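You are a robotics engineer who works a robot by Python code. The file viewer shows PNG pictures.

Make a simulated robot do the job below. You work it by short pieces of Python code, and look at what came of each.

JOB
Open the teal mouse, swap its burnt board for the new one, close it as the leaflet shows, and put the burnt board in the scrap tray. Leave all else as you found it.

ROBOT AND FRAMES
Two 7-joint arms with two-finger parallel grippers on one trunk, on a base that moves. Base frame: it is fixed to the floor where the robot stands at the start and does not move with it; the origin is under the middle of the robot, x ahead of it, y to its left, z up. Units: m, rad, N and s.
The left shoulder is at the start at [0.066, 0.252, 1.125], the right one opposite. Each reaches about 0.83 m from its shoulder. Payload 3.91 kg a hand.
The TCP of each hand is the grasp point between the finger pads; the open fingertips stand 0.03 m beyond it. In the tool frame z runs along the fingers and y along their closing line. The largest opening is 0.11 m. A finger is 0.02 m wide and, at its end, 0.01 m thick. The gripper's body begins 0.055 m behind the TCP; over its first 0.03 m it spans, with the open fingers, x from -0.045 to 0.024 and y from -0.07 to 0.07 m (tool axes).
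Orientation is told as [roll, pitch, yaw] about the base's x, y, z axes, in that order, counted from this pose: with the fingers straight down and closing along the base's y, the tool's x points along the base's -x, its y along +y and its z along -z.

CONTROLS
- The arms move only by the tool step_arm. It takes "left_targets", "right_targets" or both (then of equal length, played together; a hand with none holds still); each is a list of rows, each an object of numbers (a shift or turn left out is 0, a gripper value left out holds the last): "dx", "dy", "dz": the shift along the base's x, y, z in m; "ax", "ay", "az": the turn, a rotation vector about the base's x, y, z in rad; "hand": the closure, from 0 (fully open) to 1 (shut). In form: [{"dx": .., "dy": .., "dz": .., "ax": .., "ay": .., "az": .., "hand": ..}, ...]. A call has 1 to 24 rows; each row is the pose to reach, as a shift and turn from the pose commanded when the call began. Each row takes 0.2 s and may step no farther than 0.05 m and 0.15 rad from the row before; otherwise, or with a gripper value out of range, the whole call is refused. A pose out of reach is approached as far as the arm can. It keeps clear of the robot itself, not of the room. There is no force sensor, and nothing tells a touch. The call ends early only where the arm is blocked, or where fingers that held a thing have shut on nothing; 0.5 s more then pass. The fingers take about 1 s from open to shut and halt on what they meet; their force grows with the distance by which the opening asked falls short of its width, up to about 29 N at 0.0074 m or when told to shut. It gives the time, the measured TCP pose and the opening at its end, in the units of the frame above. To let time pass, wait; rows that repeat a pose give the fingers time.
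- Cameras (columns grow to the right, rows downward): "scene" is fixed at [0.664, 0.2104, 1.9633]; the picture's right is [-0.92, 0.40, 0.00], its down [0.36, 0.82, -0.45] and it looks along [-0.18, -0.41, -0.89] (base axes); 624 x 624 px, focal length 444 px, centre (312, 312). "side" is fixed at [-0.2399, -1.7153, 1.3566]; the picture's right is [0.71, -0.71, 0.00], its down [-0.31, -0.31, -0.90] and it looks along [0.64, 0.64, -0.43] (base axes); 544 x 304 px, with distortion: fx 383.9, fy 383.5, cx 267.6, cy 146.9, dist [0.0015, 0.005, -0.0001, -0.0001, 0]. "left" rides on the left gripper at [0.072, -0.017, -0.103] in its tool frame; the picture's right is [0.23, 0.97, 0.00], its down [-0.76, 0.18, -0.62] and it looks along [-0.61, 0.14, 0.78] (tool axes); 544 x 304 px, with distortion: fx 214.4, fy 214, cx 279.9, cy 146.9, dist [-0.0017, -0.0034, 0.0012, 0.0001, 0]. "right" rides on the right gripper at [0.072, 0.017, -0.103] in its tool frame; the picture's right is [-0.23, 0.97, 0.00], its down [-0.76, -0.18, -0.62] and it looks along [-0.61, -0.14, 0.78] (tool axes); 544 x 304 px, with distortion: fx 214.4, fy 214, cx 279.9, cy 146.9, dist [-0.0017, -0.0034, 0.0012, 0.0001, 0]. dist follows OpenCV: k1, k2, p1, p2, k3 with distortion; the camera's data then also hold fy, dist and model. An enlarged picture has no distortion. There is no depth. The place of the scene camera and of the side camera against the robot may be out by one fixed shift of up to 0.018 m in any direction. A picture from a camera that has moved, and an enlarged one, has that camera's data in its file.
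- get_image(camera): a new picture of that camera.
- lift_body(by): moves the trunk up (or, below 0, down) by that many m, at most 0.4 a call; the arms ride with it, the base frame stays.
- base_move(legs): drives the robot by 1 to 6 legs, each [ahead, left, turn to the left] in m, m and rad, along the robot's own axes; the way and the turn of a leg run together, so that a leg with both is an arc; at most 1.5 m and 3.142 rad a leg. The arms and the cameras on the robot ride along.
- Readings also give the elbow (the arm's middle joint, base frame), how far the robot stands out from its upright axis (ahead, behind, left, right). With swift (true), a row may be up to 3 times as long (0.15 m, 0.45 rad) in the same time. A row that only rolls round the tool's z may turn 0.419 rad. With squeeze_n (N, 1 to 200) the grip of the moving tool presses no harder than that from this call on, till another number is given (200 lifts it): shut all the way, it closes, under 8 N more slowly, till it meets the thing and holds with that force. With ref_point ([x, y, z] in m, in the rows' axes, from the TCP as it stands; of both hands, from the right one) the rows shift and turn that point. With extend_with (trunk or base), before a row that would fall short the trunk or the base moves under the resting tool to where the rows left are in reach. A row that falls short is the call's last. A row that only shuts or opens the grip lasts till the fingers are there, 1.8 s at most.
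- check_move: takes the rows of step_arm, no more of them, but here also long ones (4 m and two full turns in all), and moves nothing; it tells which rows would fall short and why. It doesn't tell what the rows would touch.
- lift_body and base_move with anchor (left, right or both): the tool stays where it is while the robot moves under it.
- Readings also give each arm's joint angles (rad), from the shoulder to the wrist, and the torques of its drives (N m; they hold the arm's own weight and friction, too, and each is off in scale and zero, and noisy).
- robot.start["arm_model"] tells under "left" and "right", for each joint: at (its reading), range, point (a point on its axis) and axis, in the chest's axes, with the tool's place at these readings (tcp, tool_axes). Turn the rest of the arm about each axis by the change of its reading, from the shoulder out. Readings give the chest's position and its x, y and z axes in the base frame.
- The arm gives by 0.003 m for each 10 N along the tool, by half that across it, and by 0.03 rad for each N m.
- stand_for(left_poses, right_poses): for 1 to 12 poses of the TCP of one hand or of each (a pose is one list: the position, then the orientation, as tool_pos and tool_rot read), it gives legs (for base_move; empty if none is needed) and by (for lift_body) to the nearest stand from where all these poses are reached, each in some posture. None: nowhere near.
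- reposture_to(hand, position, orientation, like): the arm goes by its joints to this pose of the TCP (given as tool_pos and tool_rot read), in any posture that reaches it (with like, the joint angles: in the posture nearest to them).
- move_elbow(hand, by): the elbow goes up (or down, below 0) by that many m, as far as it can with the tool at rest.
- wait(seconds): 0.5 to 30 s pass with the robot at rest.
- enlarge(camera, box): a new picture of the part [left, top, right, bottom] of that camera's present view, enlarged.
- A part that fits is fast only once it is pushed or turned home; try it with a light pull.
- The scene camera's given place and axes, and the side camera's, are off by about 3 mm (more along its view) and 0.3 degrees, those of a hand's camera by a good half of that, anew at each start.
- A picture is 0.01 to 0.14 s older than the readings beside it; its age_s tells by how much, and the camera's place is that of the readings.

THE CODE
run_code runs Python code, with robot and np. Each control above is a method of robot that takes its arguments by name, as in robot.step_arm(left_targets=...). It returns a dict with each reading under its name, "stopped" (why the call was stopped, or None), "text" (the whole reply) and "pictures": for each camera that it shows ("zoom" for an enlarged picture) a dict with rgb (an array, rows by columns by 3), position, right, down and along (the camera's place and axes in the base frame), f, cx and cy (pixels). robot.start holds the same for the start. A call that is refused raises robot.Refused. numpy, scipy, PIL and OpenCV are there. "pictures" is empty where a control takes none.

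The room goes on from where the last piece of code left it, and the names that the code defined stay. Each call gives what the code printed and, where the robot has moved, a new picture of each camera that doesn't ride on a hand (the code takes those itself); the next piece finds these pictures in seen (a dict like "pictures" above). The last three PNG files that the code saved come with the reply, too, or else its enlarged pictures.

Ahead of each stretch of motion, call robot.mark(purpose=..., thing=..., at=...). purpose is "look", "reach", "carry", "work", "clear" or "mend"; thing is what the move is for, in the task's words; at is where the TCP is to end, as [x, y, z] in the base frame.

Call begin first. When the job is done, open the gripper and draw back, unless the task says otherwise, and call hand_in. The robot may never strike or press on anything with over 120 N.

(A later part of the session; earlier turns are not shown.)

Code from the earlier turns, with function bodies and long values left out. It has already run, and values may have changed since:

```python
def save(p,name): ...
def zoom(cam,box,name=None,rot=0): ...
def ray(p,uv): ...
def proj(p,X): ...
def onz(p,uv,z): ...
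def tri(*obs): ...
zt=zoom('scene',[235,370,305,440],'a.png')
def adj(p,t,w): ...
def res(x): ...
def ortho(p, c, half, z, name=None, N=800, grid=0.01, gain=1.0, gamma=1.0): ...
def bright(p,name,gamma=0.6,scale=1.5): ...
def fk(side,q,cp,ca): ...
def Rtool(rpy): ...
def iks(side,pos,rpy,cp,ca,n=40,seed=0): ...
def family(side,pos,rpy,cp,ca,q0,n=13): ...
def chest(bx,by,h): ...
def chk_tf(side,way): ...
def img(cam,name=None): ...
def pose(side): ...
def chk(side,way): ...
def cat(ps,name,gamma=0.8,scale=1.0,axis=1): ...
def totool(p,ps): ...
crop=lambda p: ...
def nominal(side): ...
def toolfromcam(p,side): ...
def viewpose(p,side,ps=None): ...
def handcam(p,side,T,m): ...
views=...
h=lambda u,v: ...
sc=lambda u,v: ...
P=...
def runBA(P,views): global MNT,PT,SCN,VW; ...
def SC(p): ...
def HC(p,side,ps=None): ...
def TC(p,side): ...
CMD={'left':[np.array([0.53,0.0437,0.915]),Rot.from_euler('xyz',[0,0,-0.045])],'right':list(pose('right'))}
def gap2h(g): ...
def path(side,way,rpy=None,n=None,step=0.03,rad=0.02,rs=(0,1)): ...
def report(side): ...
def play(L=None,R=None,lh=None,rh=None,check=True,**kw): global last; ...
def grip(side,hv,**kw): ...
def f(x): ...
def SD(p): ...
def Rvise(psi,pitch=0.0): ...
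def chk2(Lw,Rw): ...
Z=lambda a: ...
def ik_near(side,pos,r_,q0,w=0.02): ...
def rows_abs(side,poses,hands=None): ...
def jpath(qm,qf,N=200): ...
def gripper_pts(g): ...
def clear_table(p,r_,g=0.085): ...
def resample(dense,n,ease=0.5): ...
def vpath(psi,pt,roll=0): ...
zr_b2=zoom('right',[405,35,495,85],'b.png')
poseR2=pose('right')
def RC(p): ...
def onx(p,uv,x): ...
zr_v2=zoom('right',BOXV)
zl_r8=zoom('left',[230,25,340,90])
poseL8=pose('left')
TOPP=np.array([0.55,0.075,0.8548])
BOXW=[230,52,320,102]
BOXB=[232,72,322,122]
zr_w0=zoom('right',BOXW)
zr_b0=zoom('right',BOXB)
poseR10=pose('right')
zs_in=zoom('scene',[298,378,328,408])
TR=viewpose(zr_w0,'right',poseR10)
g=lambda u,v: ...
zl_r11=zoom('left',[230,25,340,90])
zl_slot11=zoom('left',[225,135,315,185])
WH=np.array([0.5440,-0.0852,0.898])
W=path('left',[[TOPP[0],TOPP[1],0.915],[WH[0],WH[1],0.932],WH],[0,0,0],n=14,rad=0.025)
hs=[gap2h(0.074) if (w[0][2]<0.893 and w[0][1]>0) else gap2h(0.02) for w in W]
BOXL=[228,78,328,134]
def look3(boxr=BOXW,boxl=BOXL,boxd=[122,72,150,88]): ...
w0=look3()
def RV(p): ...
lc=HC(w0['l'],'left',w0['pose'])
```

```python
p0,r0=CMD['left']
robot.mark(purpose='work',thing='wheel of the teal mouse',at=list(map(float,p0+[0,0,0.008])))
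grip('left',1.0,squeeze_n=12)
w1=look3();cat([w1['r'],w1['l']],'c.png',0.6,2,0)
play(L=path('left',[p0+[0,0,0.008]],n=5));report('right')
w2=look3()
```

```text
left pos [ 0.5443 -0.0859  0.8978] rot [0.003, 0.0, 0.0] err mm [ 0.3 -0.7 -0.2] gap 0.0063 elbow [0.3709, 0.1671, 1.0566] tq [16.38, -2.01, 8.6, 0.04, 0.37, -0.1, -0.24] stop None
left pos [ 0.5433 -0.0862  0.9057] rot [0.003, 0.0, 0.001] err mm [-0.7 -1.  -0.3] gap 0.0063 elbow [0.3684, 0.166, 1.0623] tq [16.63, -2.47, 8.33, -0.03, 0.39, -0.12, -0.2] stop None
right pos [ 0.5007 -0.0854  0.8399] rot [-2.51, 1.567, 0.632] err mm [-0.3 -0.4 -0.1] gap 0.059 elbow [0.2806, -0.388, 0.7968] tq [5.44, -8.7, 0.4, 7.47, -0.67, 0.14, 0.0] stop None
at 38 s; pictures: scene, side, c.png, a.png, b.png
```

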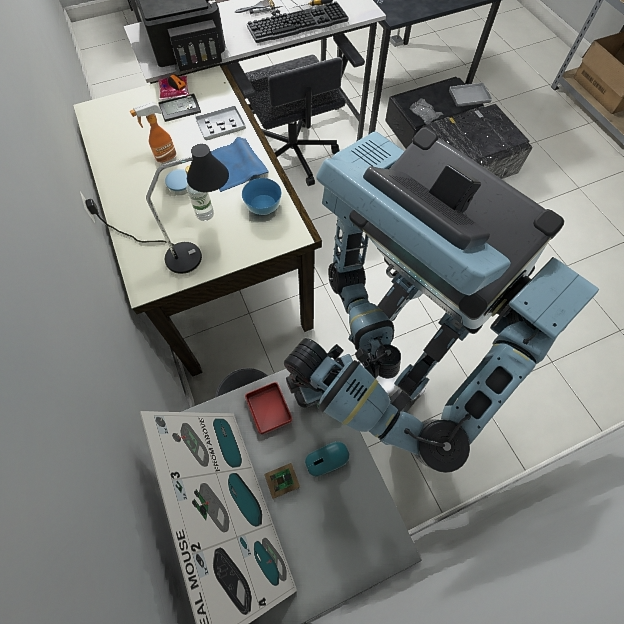

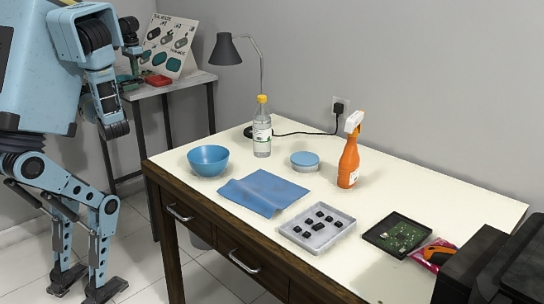

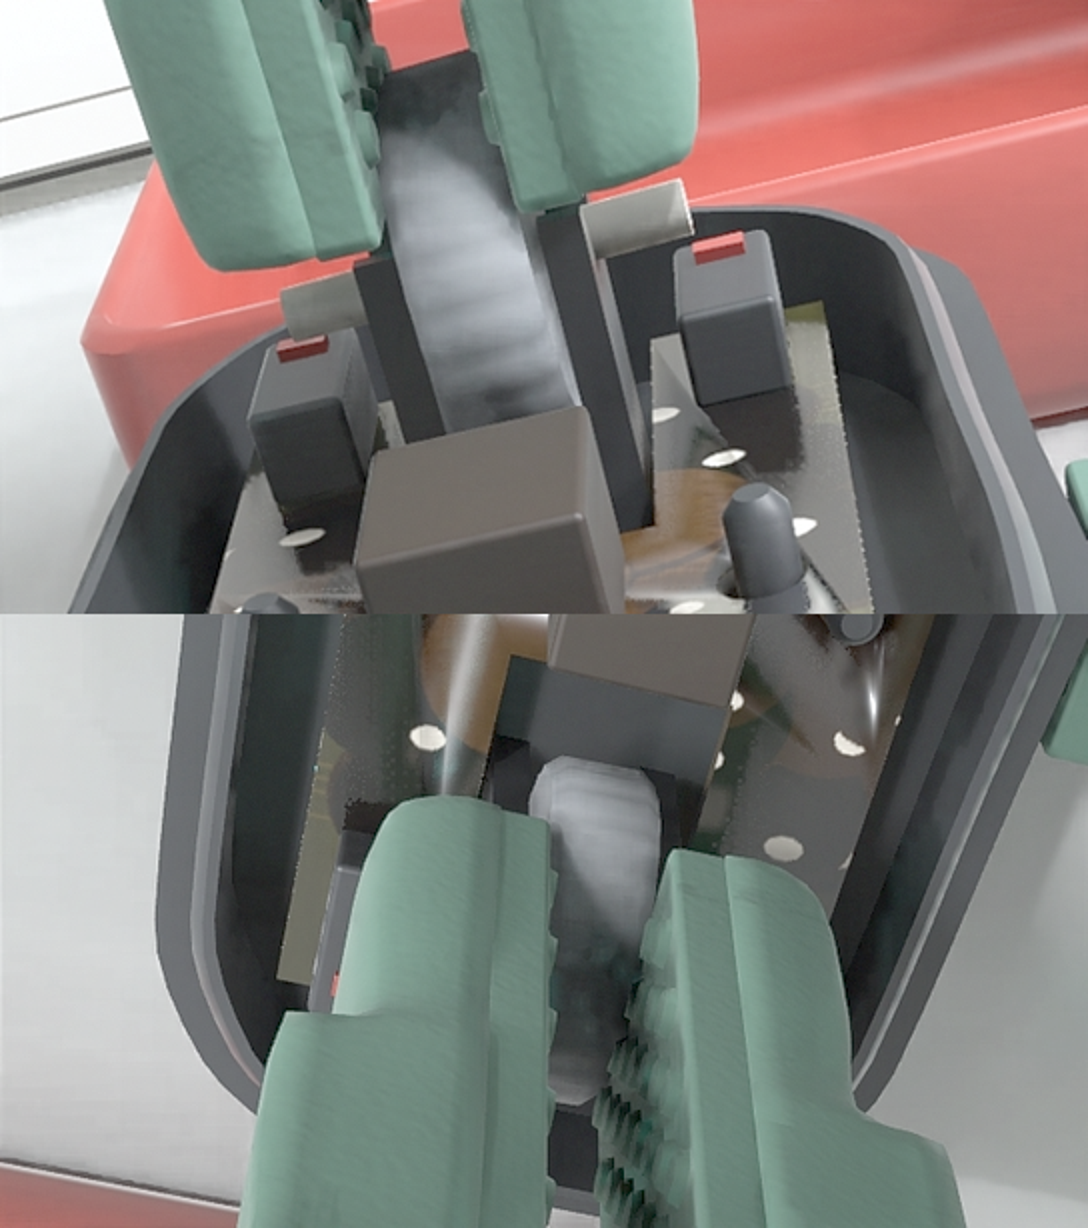

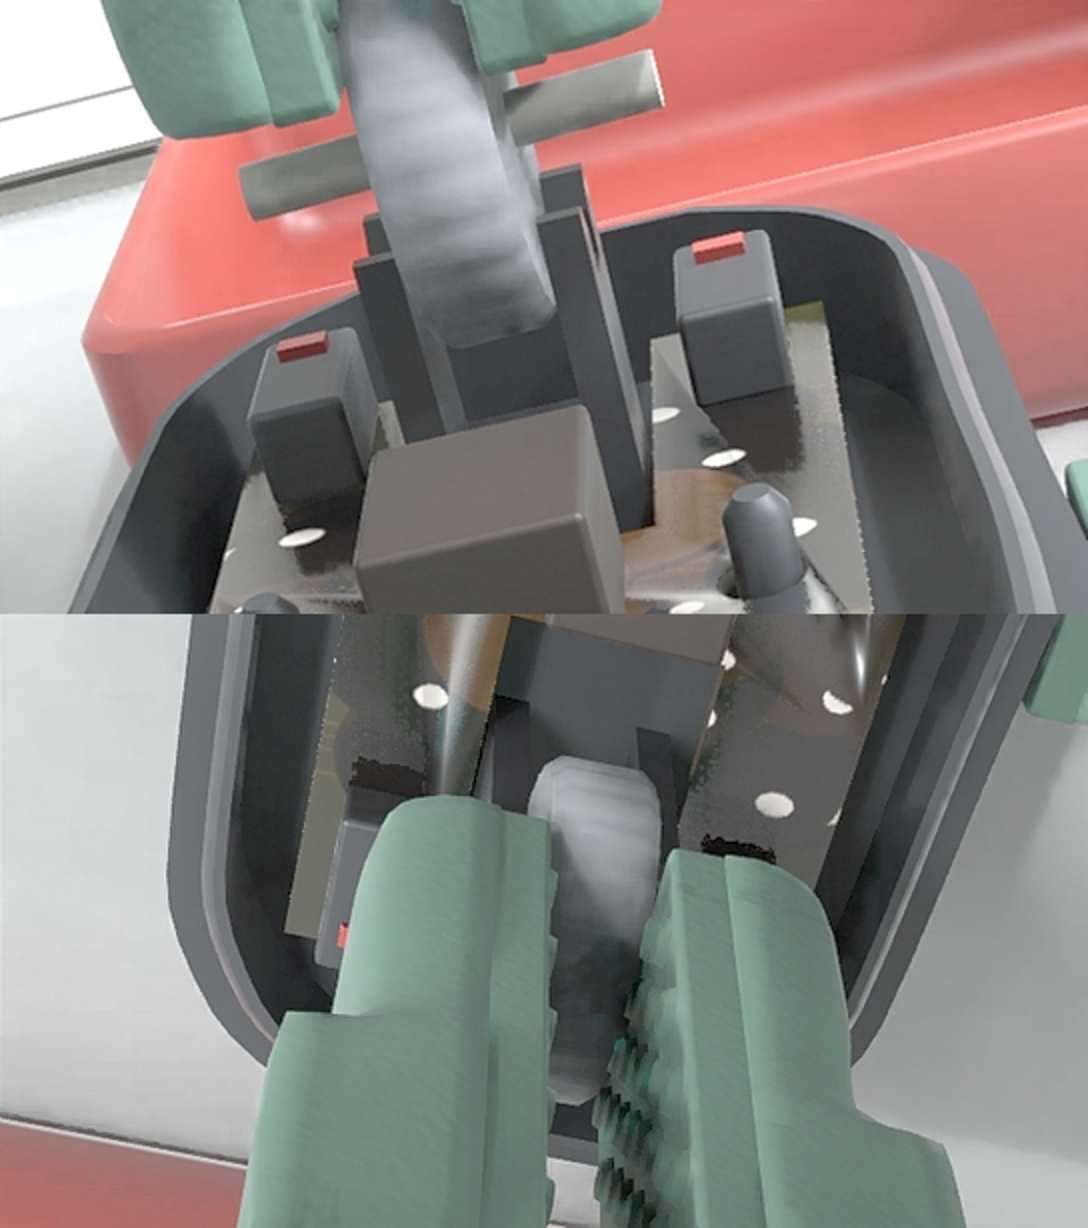

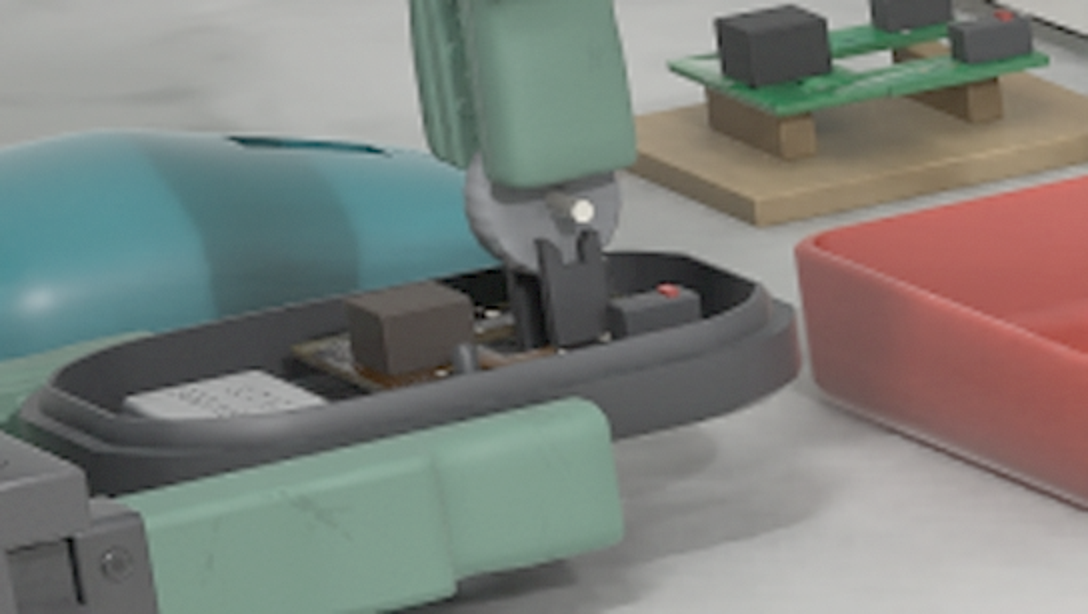

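```python
p0,r0=CMD['left'];WP=np.array([0.607,0.003,0.8672])
robot.mark(purpose='carry',thing='wheel of the teal mouse',at=WP.tolist())
W=path('left',[[p0[0],p0[1],0.932],[WP[0],WP[1],0.922],WP+[0,0,0.003]],n=13,rad=0.014)+[(WP+[0,0,0.001],r0),(WP,r0)]
print(np.array([w[0] for w in W[:5]]))
play(L=W)
BOXT=[160,70,250,120]
w3=look3(BOXT,BOXL,[126,70,154,86])
print(viewpose(w3['l'],'left',w3['pose'])[0],proj(RV(w3['r']),np.array([[0.607,0.003,0.82],[0.607,0.003,0.831]]))*2)
zr_fork=zoom('right',BOXW);zd_fork=zoom('side',[122,72,150,88])
```

```text
[[ 0.544  -0.0852  0.912 ]
 [ 0.5442 -0.0849  0.9217]
 [ 0.5497 -0.0772  0.9289]
 [ 0.5584 -0.0651  0.9296]
 [ 0.568  -0.0516  0.9282]]
left pos [0.6075 0.0025 0.8673] rot [0.003, 0.0, 0.001] err mm [ 0.5 -0.5  0.1] gap 0.0063 elbow [0.3575, 0.1862, 1.0519] tq [17.81, -2.16, 8.22, 0.26, 0.31, -0.06, -0.24] stop None
[0.6068 0.0023 0.868 ] [[534.8196 482.942 ]
 [479.9706 375.5486]]
at 42 s; pictures: scene, side, a.png, b.png
```

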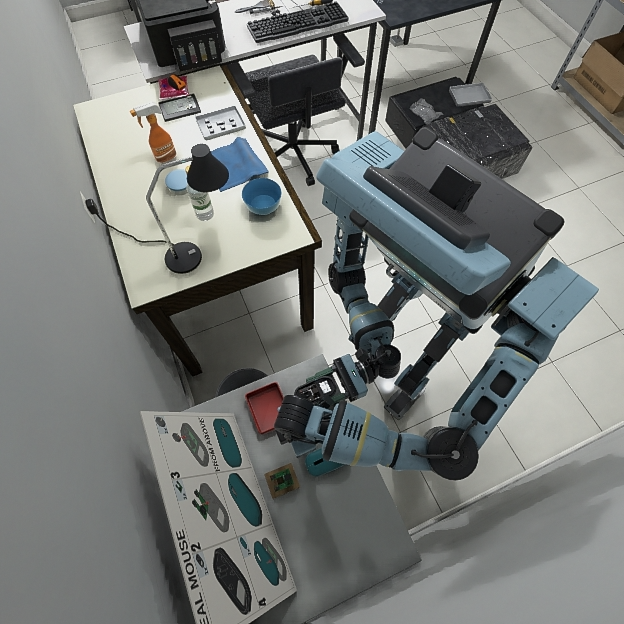

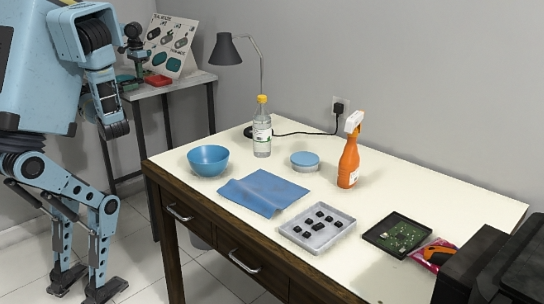

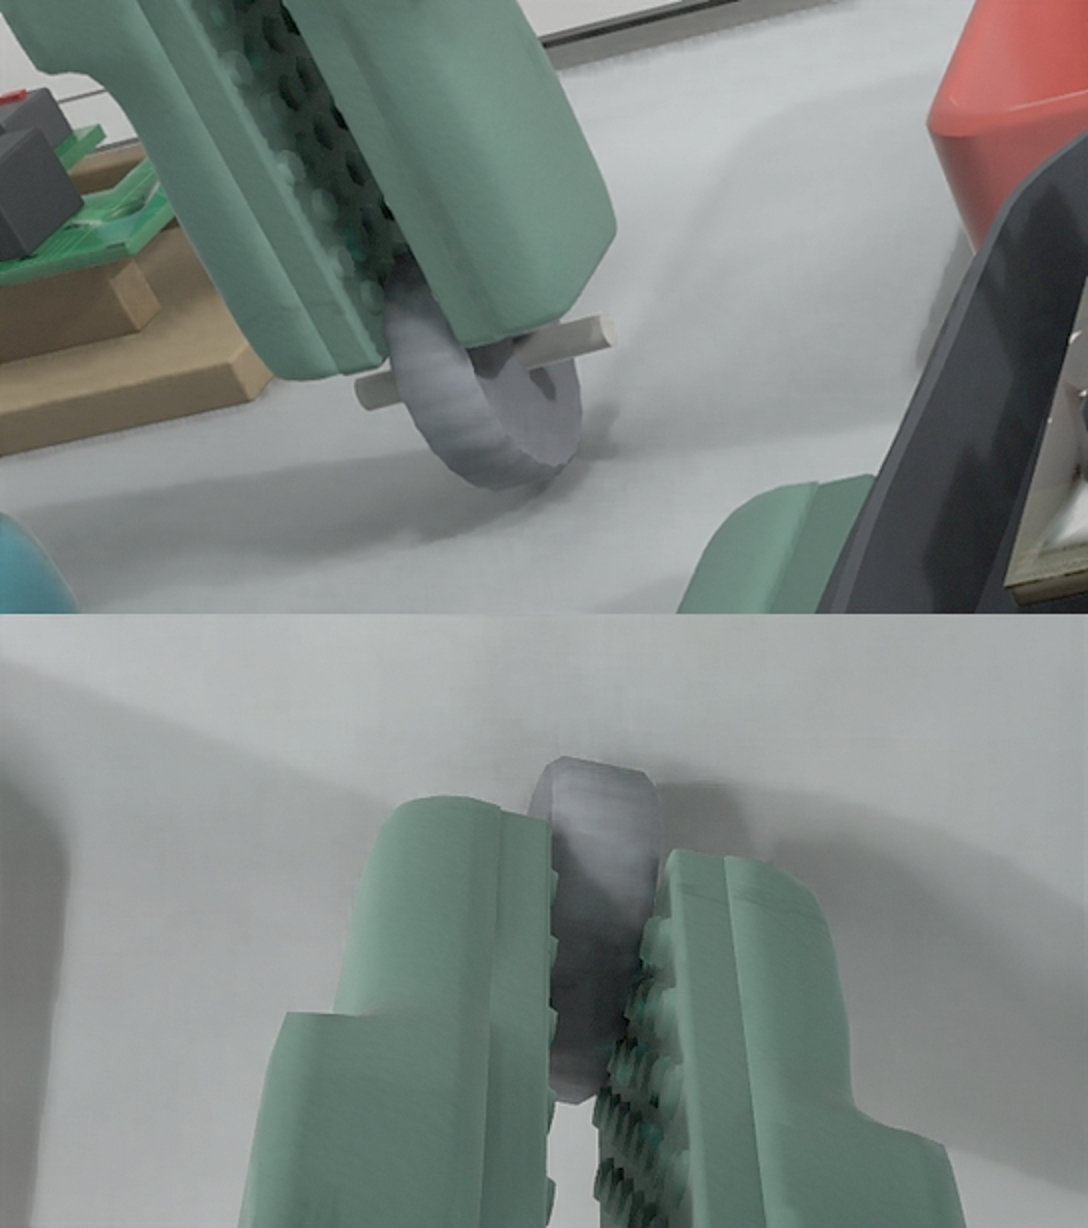

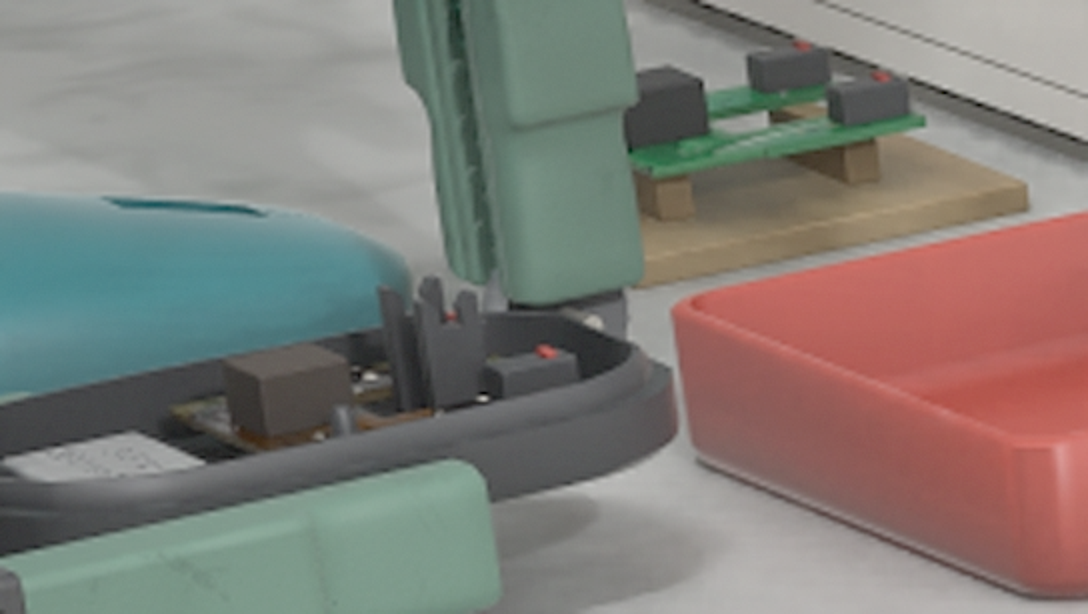

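```python
WP=np.array([0.607,0.003,0.8654])
robot.mark(purpose='carry',thing='wheel of the teal mouse',at=WP.tolist())
play(L=path('left',[WP],n=2))
w4=look3(BOXT,BOXL,[126,70,154,86]);cat([w4['r'],w4['l']],'c.png',0.6,2,0)
robot.mark(purpose='clear',thing='wheel of the teal mouse',at=WP.tolist())
grip('left',gap2h(0.02))
w5=look3(BOXT,BOXL,[126,70,154,86])
```

```text
left pos [0.6071 0.003  0.8669] rot [0.003, 0.0, 0.0] err mm [0.1 0.  1.5] gap 0.0063 elbow [0.3609, 0.1843, 1.0487] tq [17.8, -2.26, 7.93, 0.01, 0.26, -0.03, -0.26] stop None
left pos [0.6071 0.0029 0.8667] rot [0.003, 0.0, 0.0] err mm [ 0.1 -0.1  1.3] gap 0.0204 elbow [0.3609, 0.1843, 1.0487] tq [18.26, -1.61, 8.02, 0.21, 0.33, -0.09, -0.24] stop None
at 43 s; pictures: scene, side, c.png, a.png, b.png
```

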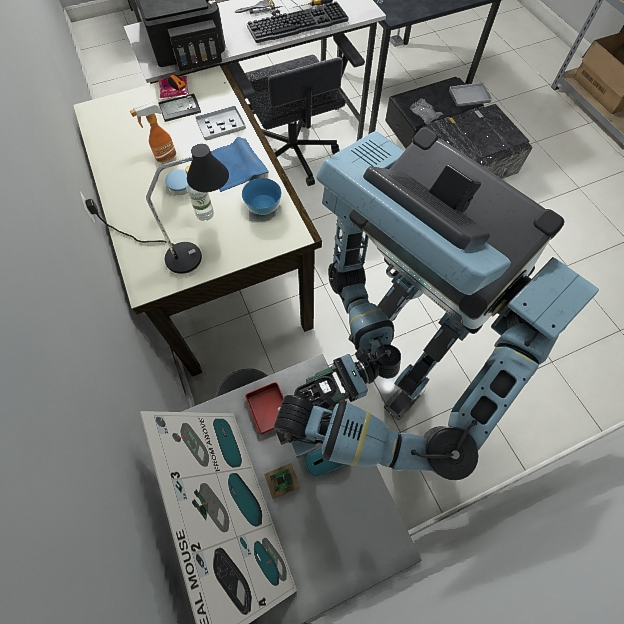

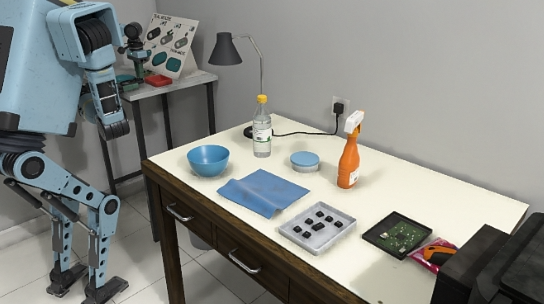

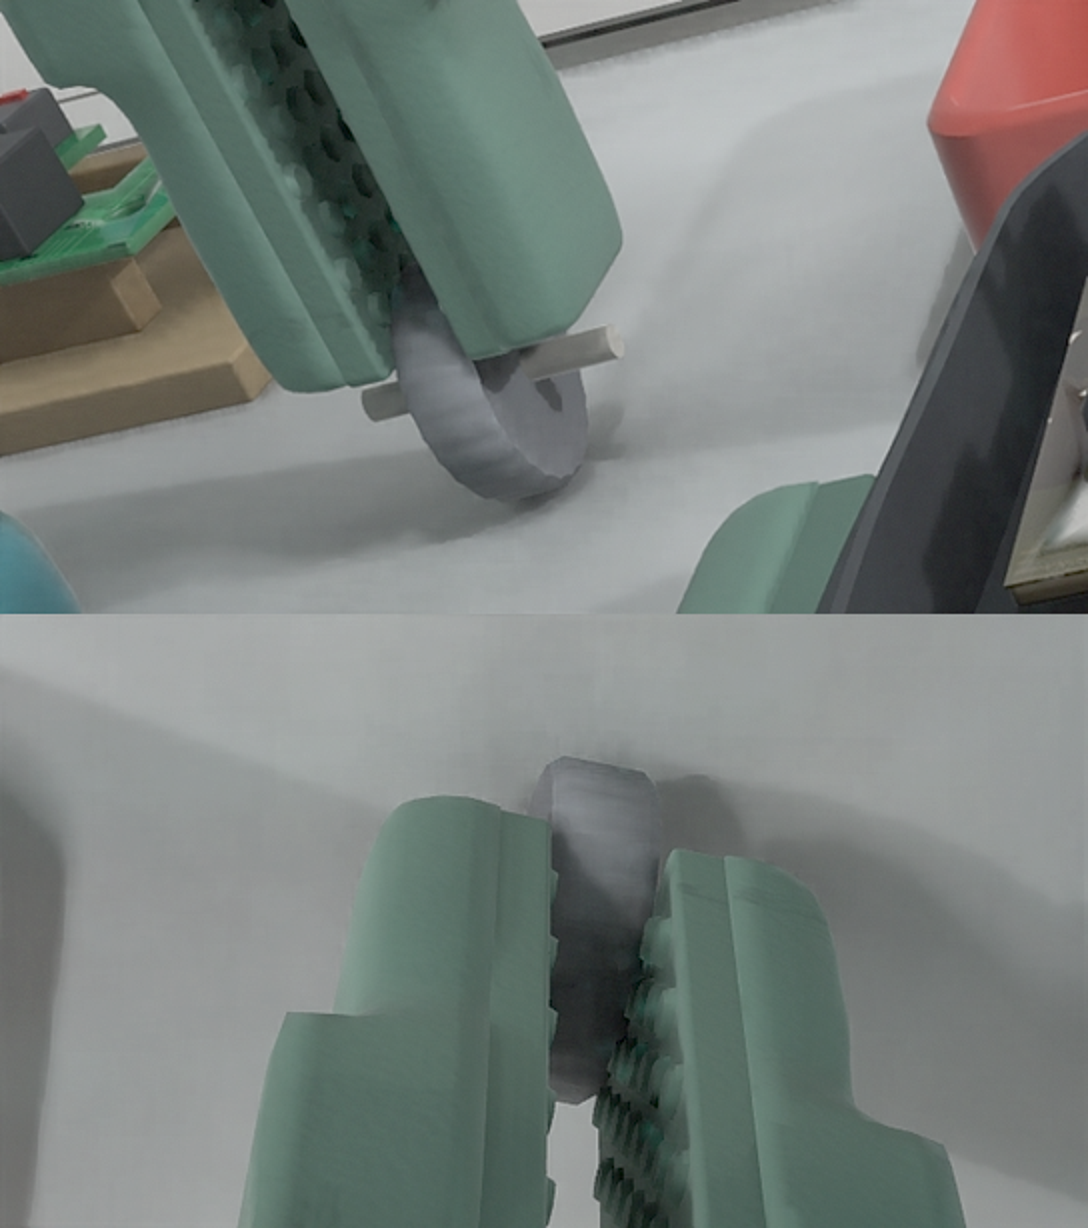

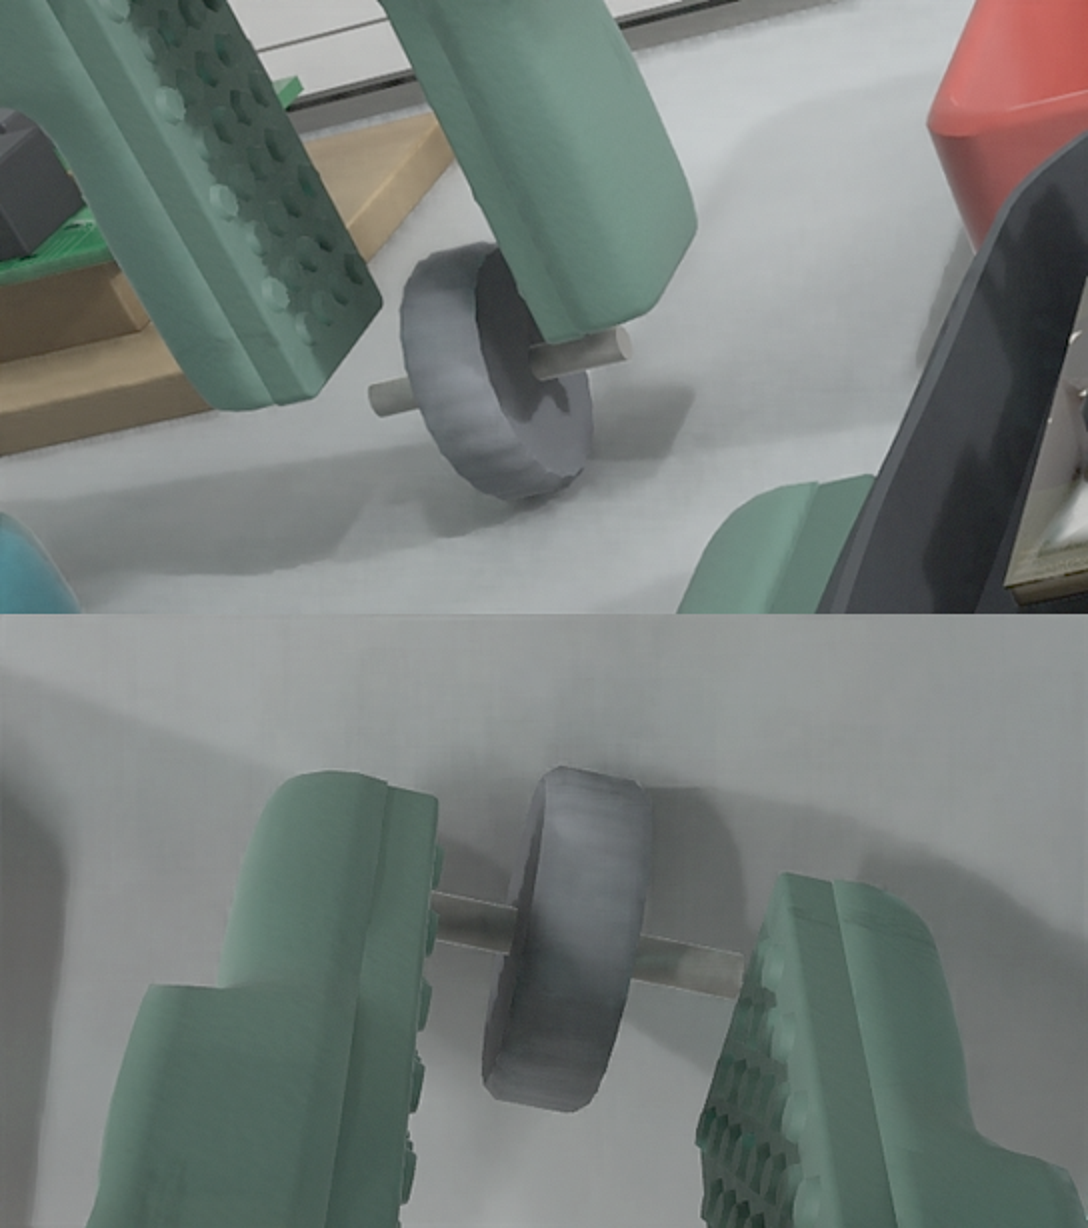

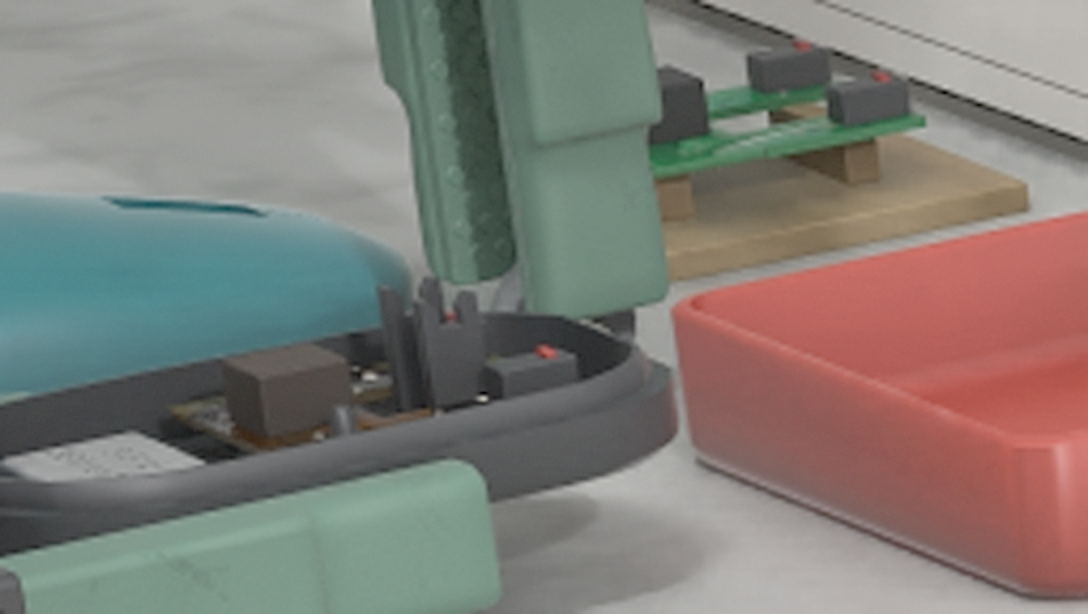

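```python
CH=np.array([0.5225,-0.0847,0.8862])
robot.mark(purpose='reach',thing='burnt board',at=CH.tolist())
W=path('left',[[WP[0],WP[1],0.915],[CH[0],CH[1],0.918],CH],[0,0,-0.002],n=13,rad=0.018)
print(np.array([w[0] for w in W]))
play(L=W)
BOXL2=[218,82,338,150]
b0=look3(BOXB,BOXL2)
bright(zoom('right',BOXT),'c.png',0.6,1)
print(viewpose(b0['l'],'left',b0['pose'])[0])
```

```text
[[ 0.607   0.003   0.8719]
 [ 0.607   0.003   0.8824]
 [ 0.607   0.003   0.8961]
 [ 0.6019 -0.0023  0.9097]
 [ 0.5901 -0.0146  0.915 ]
 [ 0.5768 -0.0283  0.9161]
 [ 0.5633 -0.0423  0.9166]
 [ 0.5501 -0.0561  0.917 ]
 [ 0.5376 -0.069   0.9175]
 [ 0.5266 -0.0804  0.915 ]
 [ 0.5226 -0.0846  0.9032]
 [ 0.5225 -0.0847  0.8927]
 [ 0.5225 -0.0847  0.8862]]
left pos [ 0.5225 -0.0853  0.8863] rot [0.003, 0.0, 0.0] err mm [ 0.  -0.6  0.1] gap 0.0204 elbow [0.3656, 0.1774, 1.0498] tq [15.47, -1.74, 8.44, -0.03, 0.28, -0.06, -0.24] stop None
[ 0.5225 -0.0851  0.8866]
at 46 s; pictures: scene, side, a.png, b.png, c.png
```

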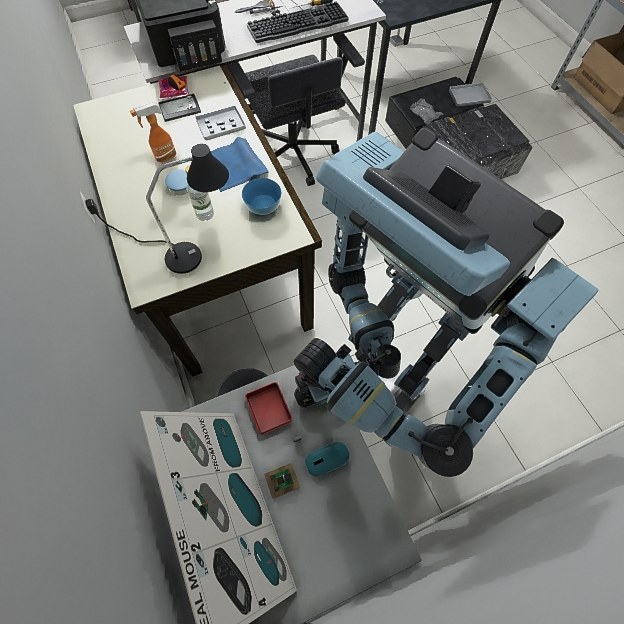

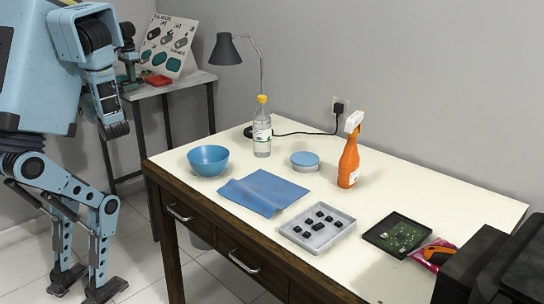

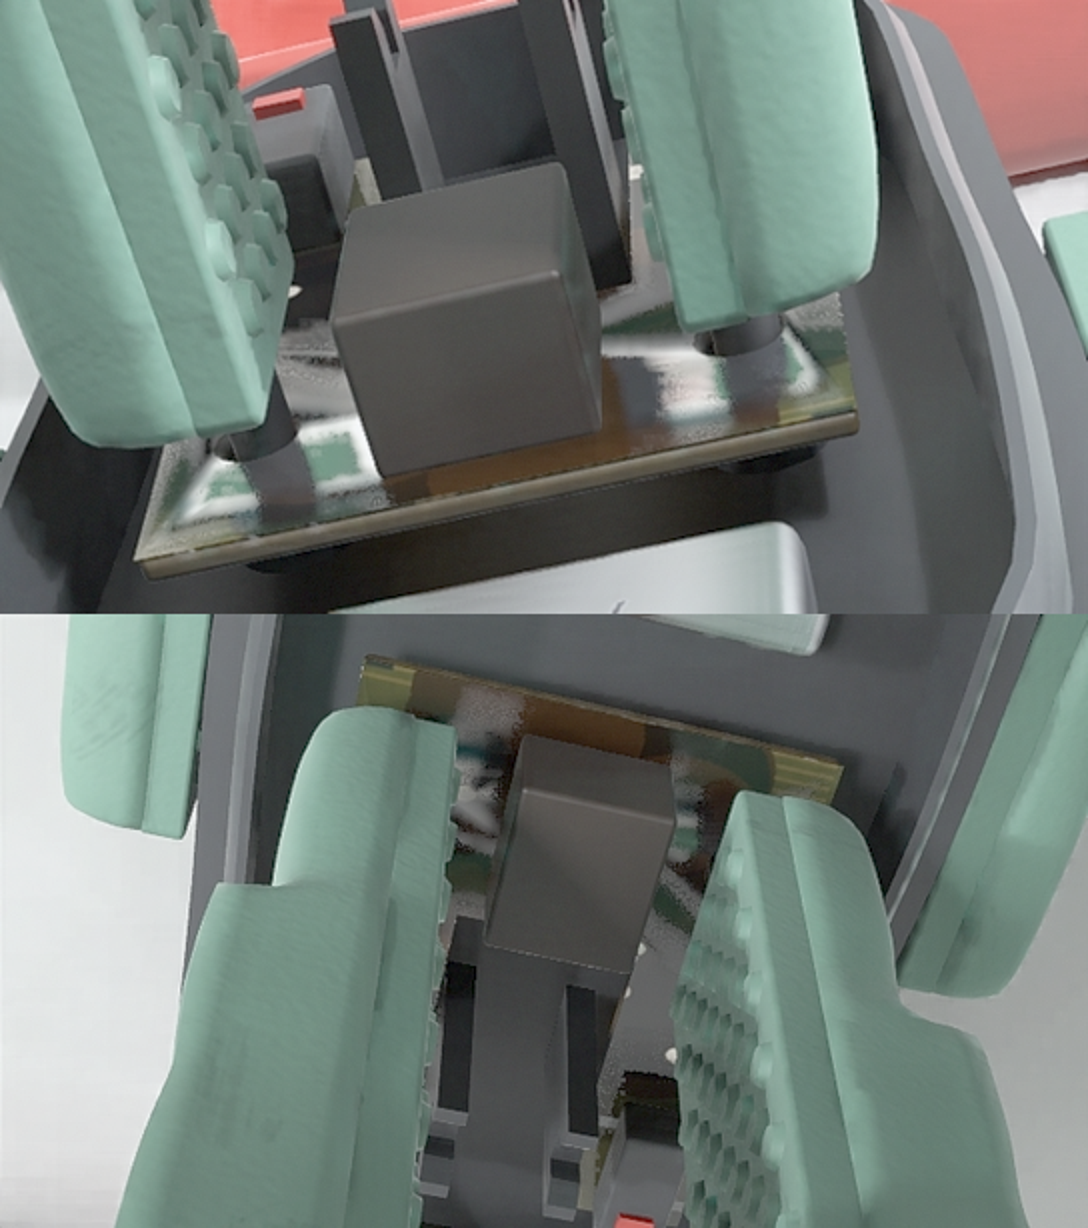

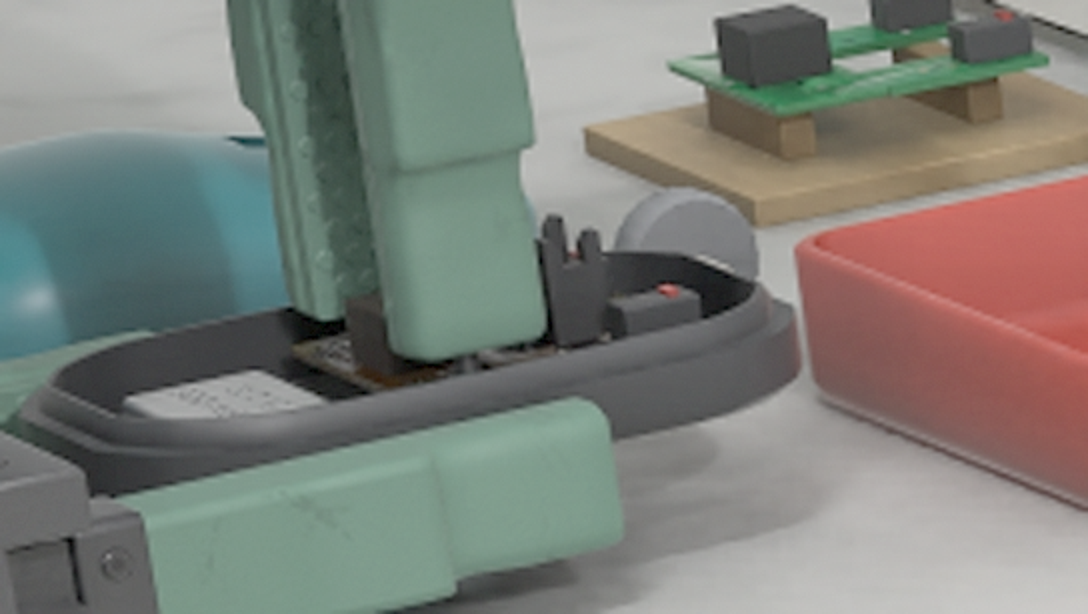

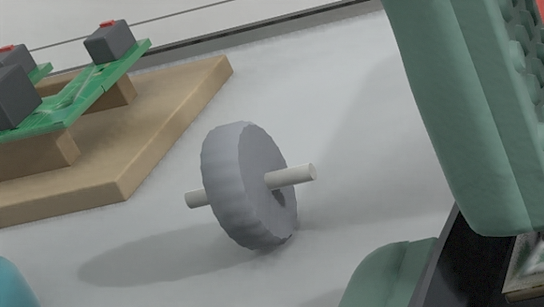

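```python
F_=[onx(RV(b0['r']),h(*uv),0.5127) for uv in((261,426),(686,334))];print(F_)
lc=HC(b0['l'],'left',b0['pose']);print(onz(lc,h(522,788),0.8598),onz(lc,h(674,821),0.8598),PT['ocNR'],PT['ocNL'])
assert 0.8556<np.mean(F_,0)[2]<0.8573
p0,r0=CMD['left']
robot.mark(purpose='work',thing='burnt board',at=list(map(float,p0+[0,0,0.009])))
grip('left',1.0,squeeze_n=14)
b1=look3(BOXB,BOXL2);cat([b1['r'],b1['l']],'c.png',0.6,2,0)
play(L=path('left',[p0+[0,0,0.009]],n=6));report('right')
b2=look3(BOXB,BOXL2)
```

```text
[array([ 0.5127, -0.0747,  0.8561]), array([ 0.5127, -0.0965,  0.8561])]
[ 0.5148 -0.0905  0.8598] [ 0.5148 -0.0789  0.8598] [ 0.5148 -0.0909  0.8598] [ 0.5149 -0.0793  0.8598]
left pos [ 0.5225 -0.0852  0.8865] rot [0.003, 0.002, 0.0] err mm [ 0.  -0.5  0.3] gap 0.0116 elbow [0.3656, 0.1774, 1.0498] tq [15.32, -2.04, 8.38, -0.07, 0.3, -0.03, -0.24] stop None
left pos [ 0.5225 -0.085   0.8947] rot [0.003, 0.002, 0.0] err mm [ 0.  -0.3 -0.5] gap 0.0116 elbow [0.3639, 0.1753, 1.0531] tq [16.48, -2.38, 8.83, -0.1, 0.42, -0.16, -0.26] stop None
right pos [ 0.5007 -0.0854  0.8399] rot [-2.526, 1.568, 0.614] err mm [-0.3 -0.4 -0.1] gap 0.059 elbow [0.2804, -0.3902, 0.796] tq [5.27, -8.71, 0.53, 7.77, -0.65, 0.12, -0.07] stop None
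at 48 s; pictures: scene, side, c.png, a.png, b.png
```

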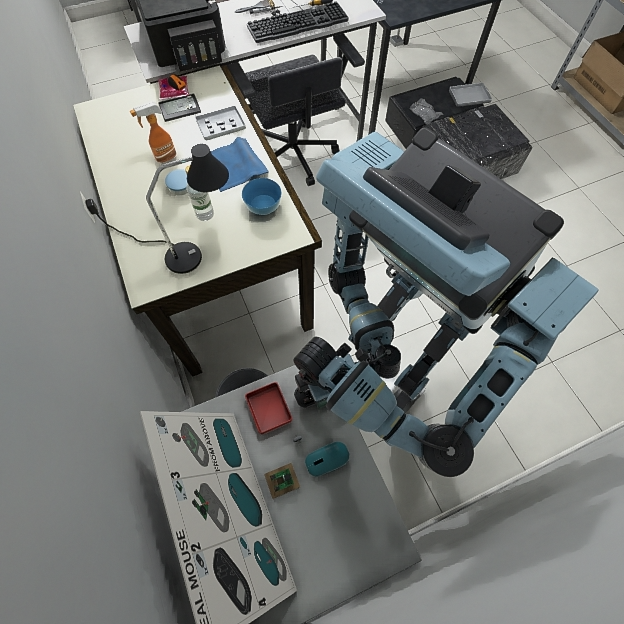

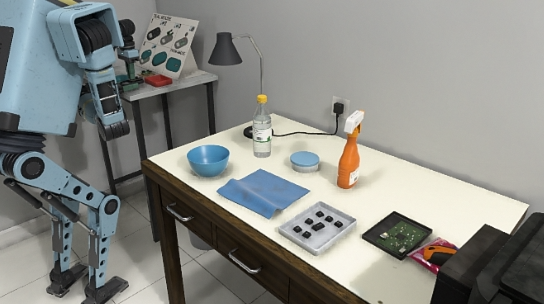

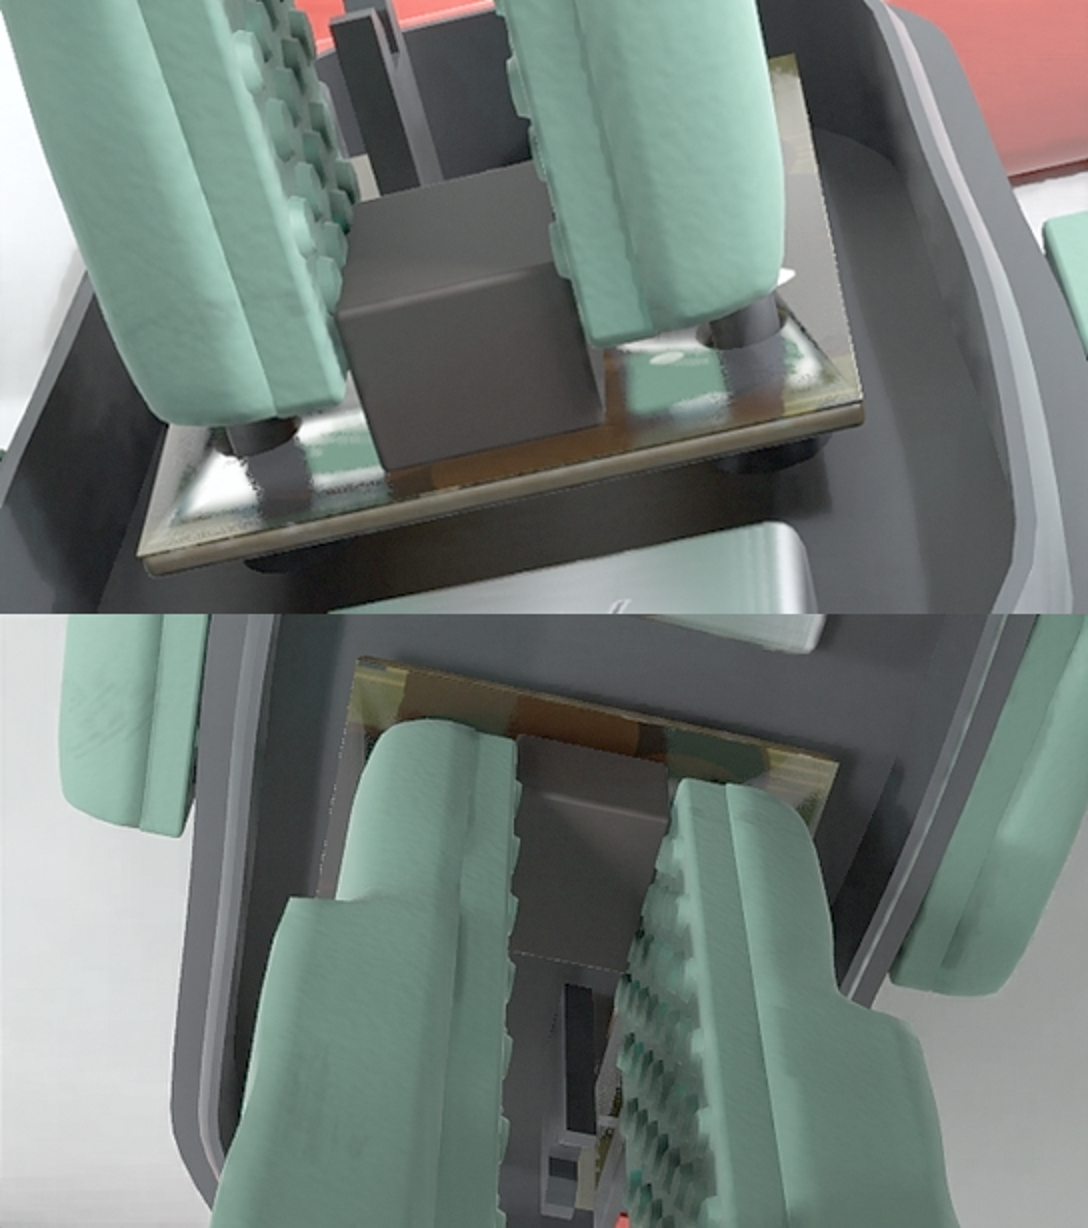

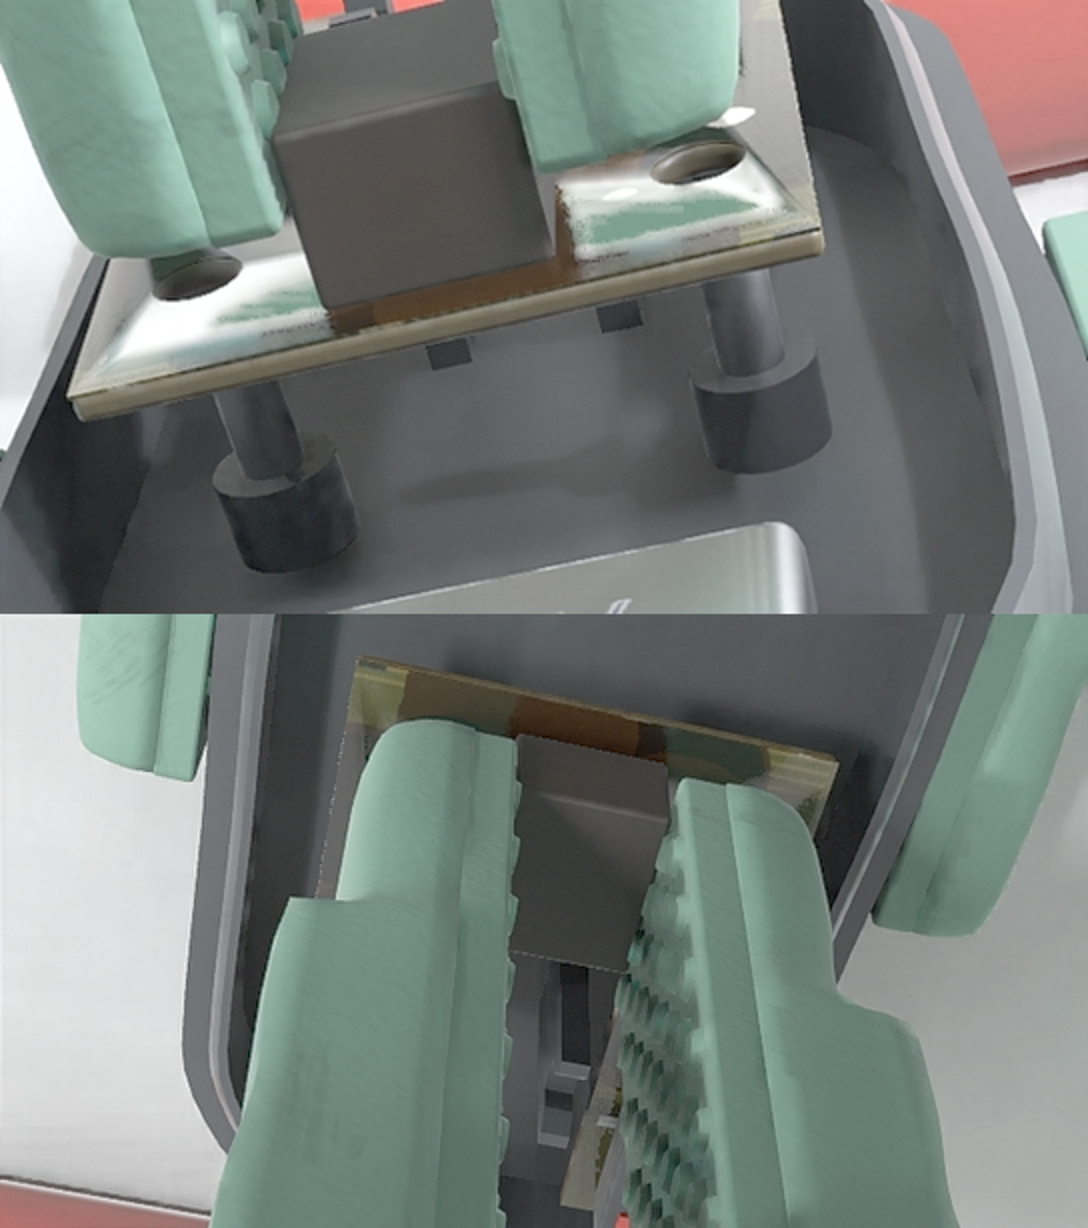

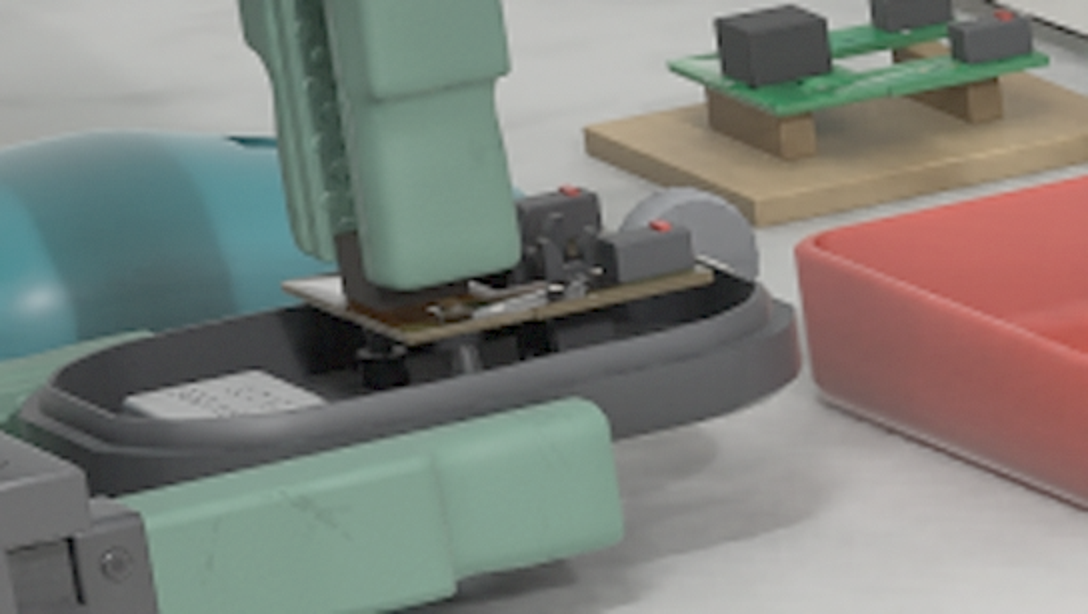

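```python
print([onz(SC(zt),uv,0.845).round(3).tolist() for uv in((92,215),(372,98),(515,450),(222,570))])
p0,r0=CMD['left'];TP=np.array([0.632,-0.094,0.8603])
robot.mark(purpose='carry',thing='burnt board',at=TP.tolist())
W=path('left',[[p0[0],p0[1],0.926],[TP[0],TP[1],0.918],TP+[0,0,0.003]],n=14,rad=0.014)+[(TP+[0,0,0.001],r0),(TP,r0)]
print(np.array([w[0] for w in W]))
play(L=W)
t0=look3(BOXB,[190,60,370,190],[130,66,180,94])
print(viewpose(t0['l'],'left',t0['pose'])[0])
zr_emptyW=zoom('right',BOXW);zr_emptyV=zoom('right',[185,55,385,180]);bright(zr_emptyV,'c.png',0.6,2)
```

```text
[[0.688, -0.152, 0.845], [0.601, -0.152, 0.845], [0.602, -0.041, 0.845], [0.689, -0.043, 0.845]]
[[ 0.5225 -0.0847  0.9009]
 [ 0.5225 -0.0847  0.91  ]
 [ 0.5268 -0.0851  0.9204]
 [ 0.5401 -0.0862  0.9241]
 [ 0.5557 -0.0875  0.9236]
 [ 0.5725 -0.0889  0.9223]
 [ 0.5898 -0.0904  0.9211]
 [ 0.607  -0.0919  0.9198]
 [ 0.6235 -0.0933  0.9173]
 [ 0.6308 -0.0939  0.9039]
 [ 0.632  -0.094   0.8899]
 [ 0.632  -0.094   0.8781]
 [ 0.632  -0.094   0.869 ]
 [ 0.632  -0.094   0.8633]
 [ 0.632  -0.094   0.8613]
 [ 0.632  -0.094   0.8603]]
left pos [ 0.6316 -0.0938  0.8601] rot [0.003, 0.0, 0.001] err mm [-0.4  0.2 -0.2] gap 0.0116 elbow [0.3904, 0.0995, 1.0553] tq [17.34, -3.03, 6.73, 0.03, 0.33, -0.01, -0.25] stop None
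[ 0.6313 -0.0947  0.8608]
at 52 s; pictures: scene, side, a.png, b.png, c.png
```

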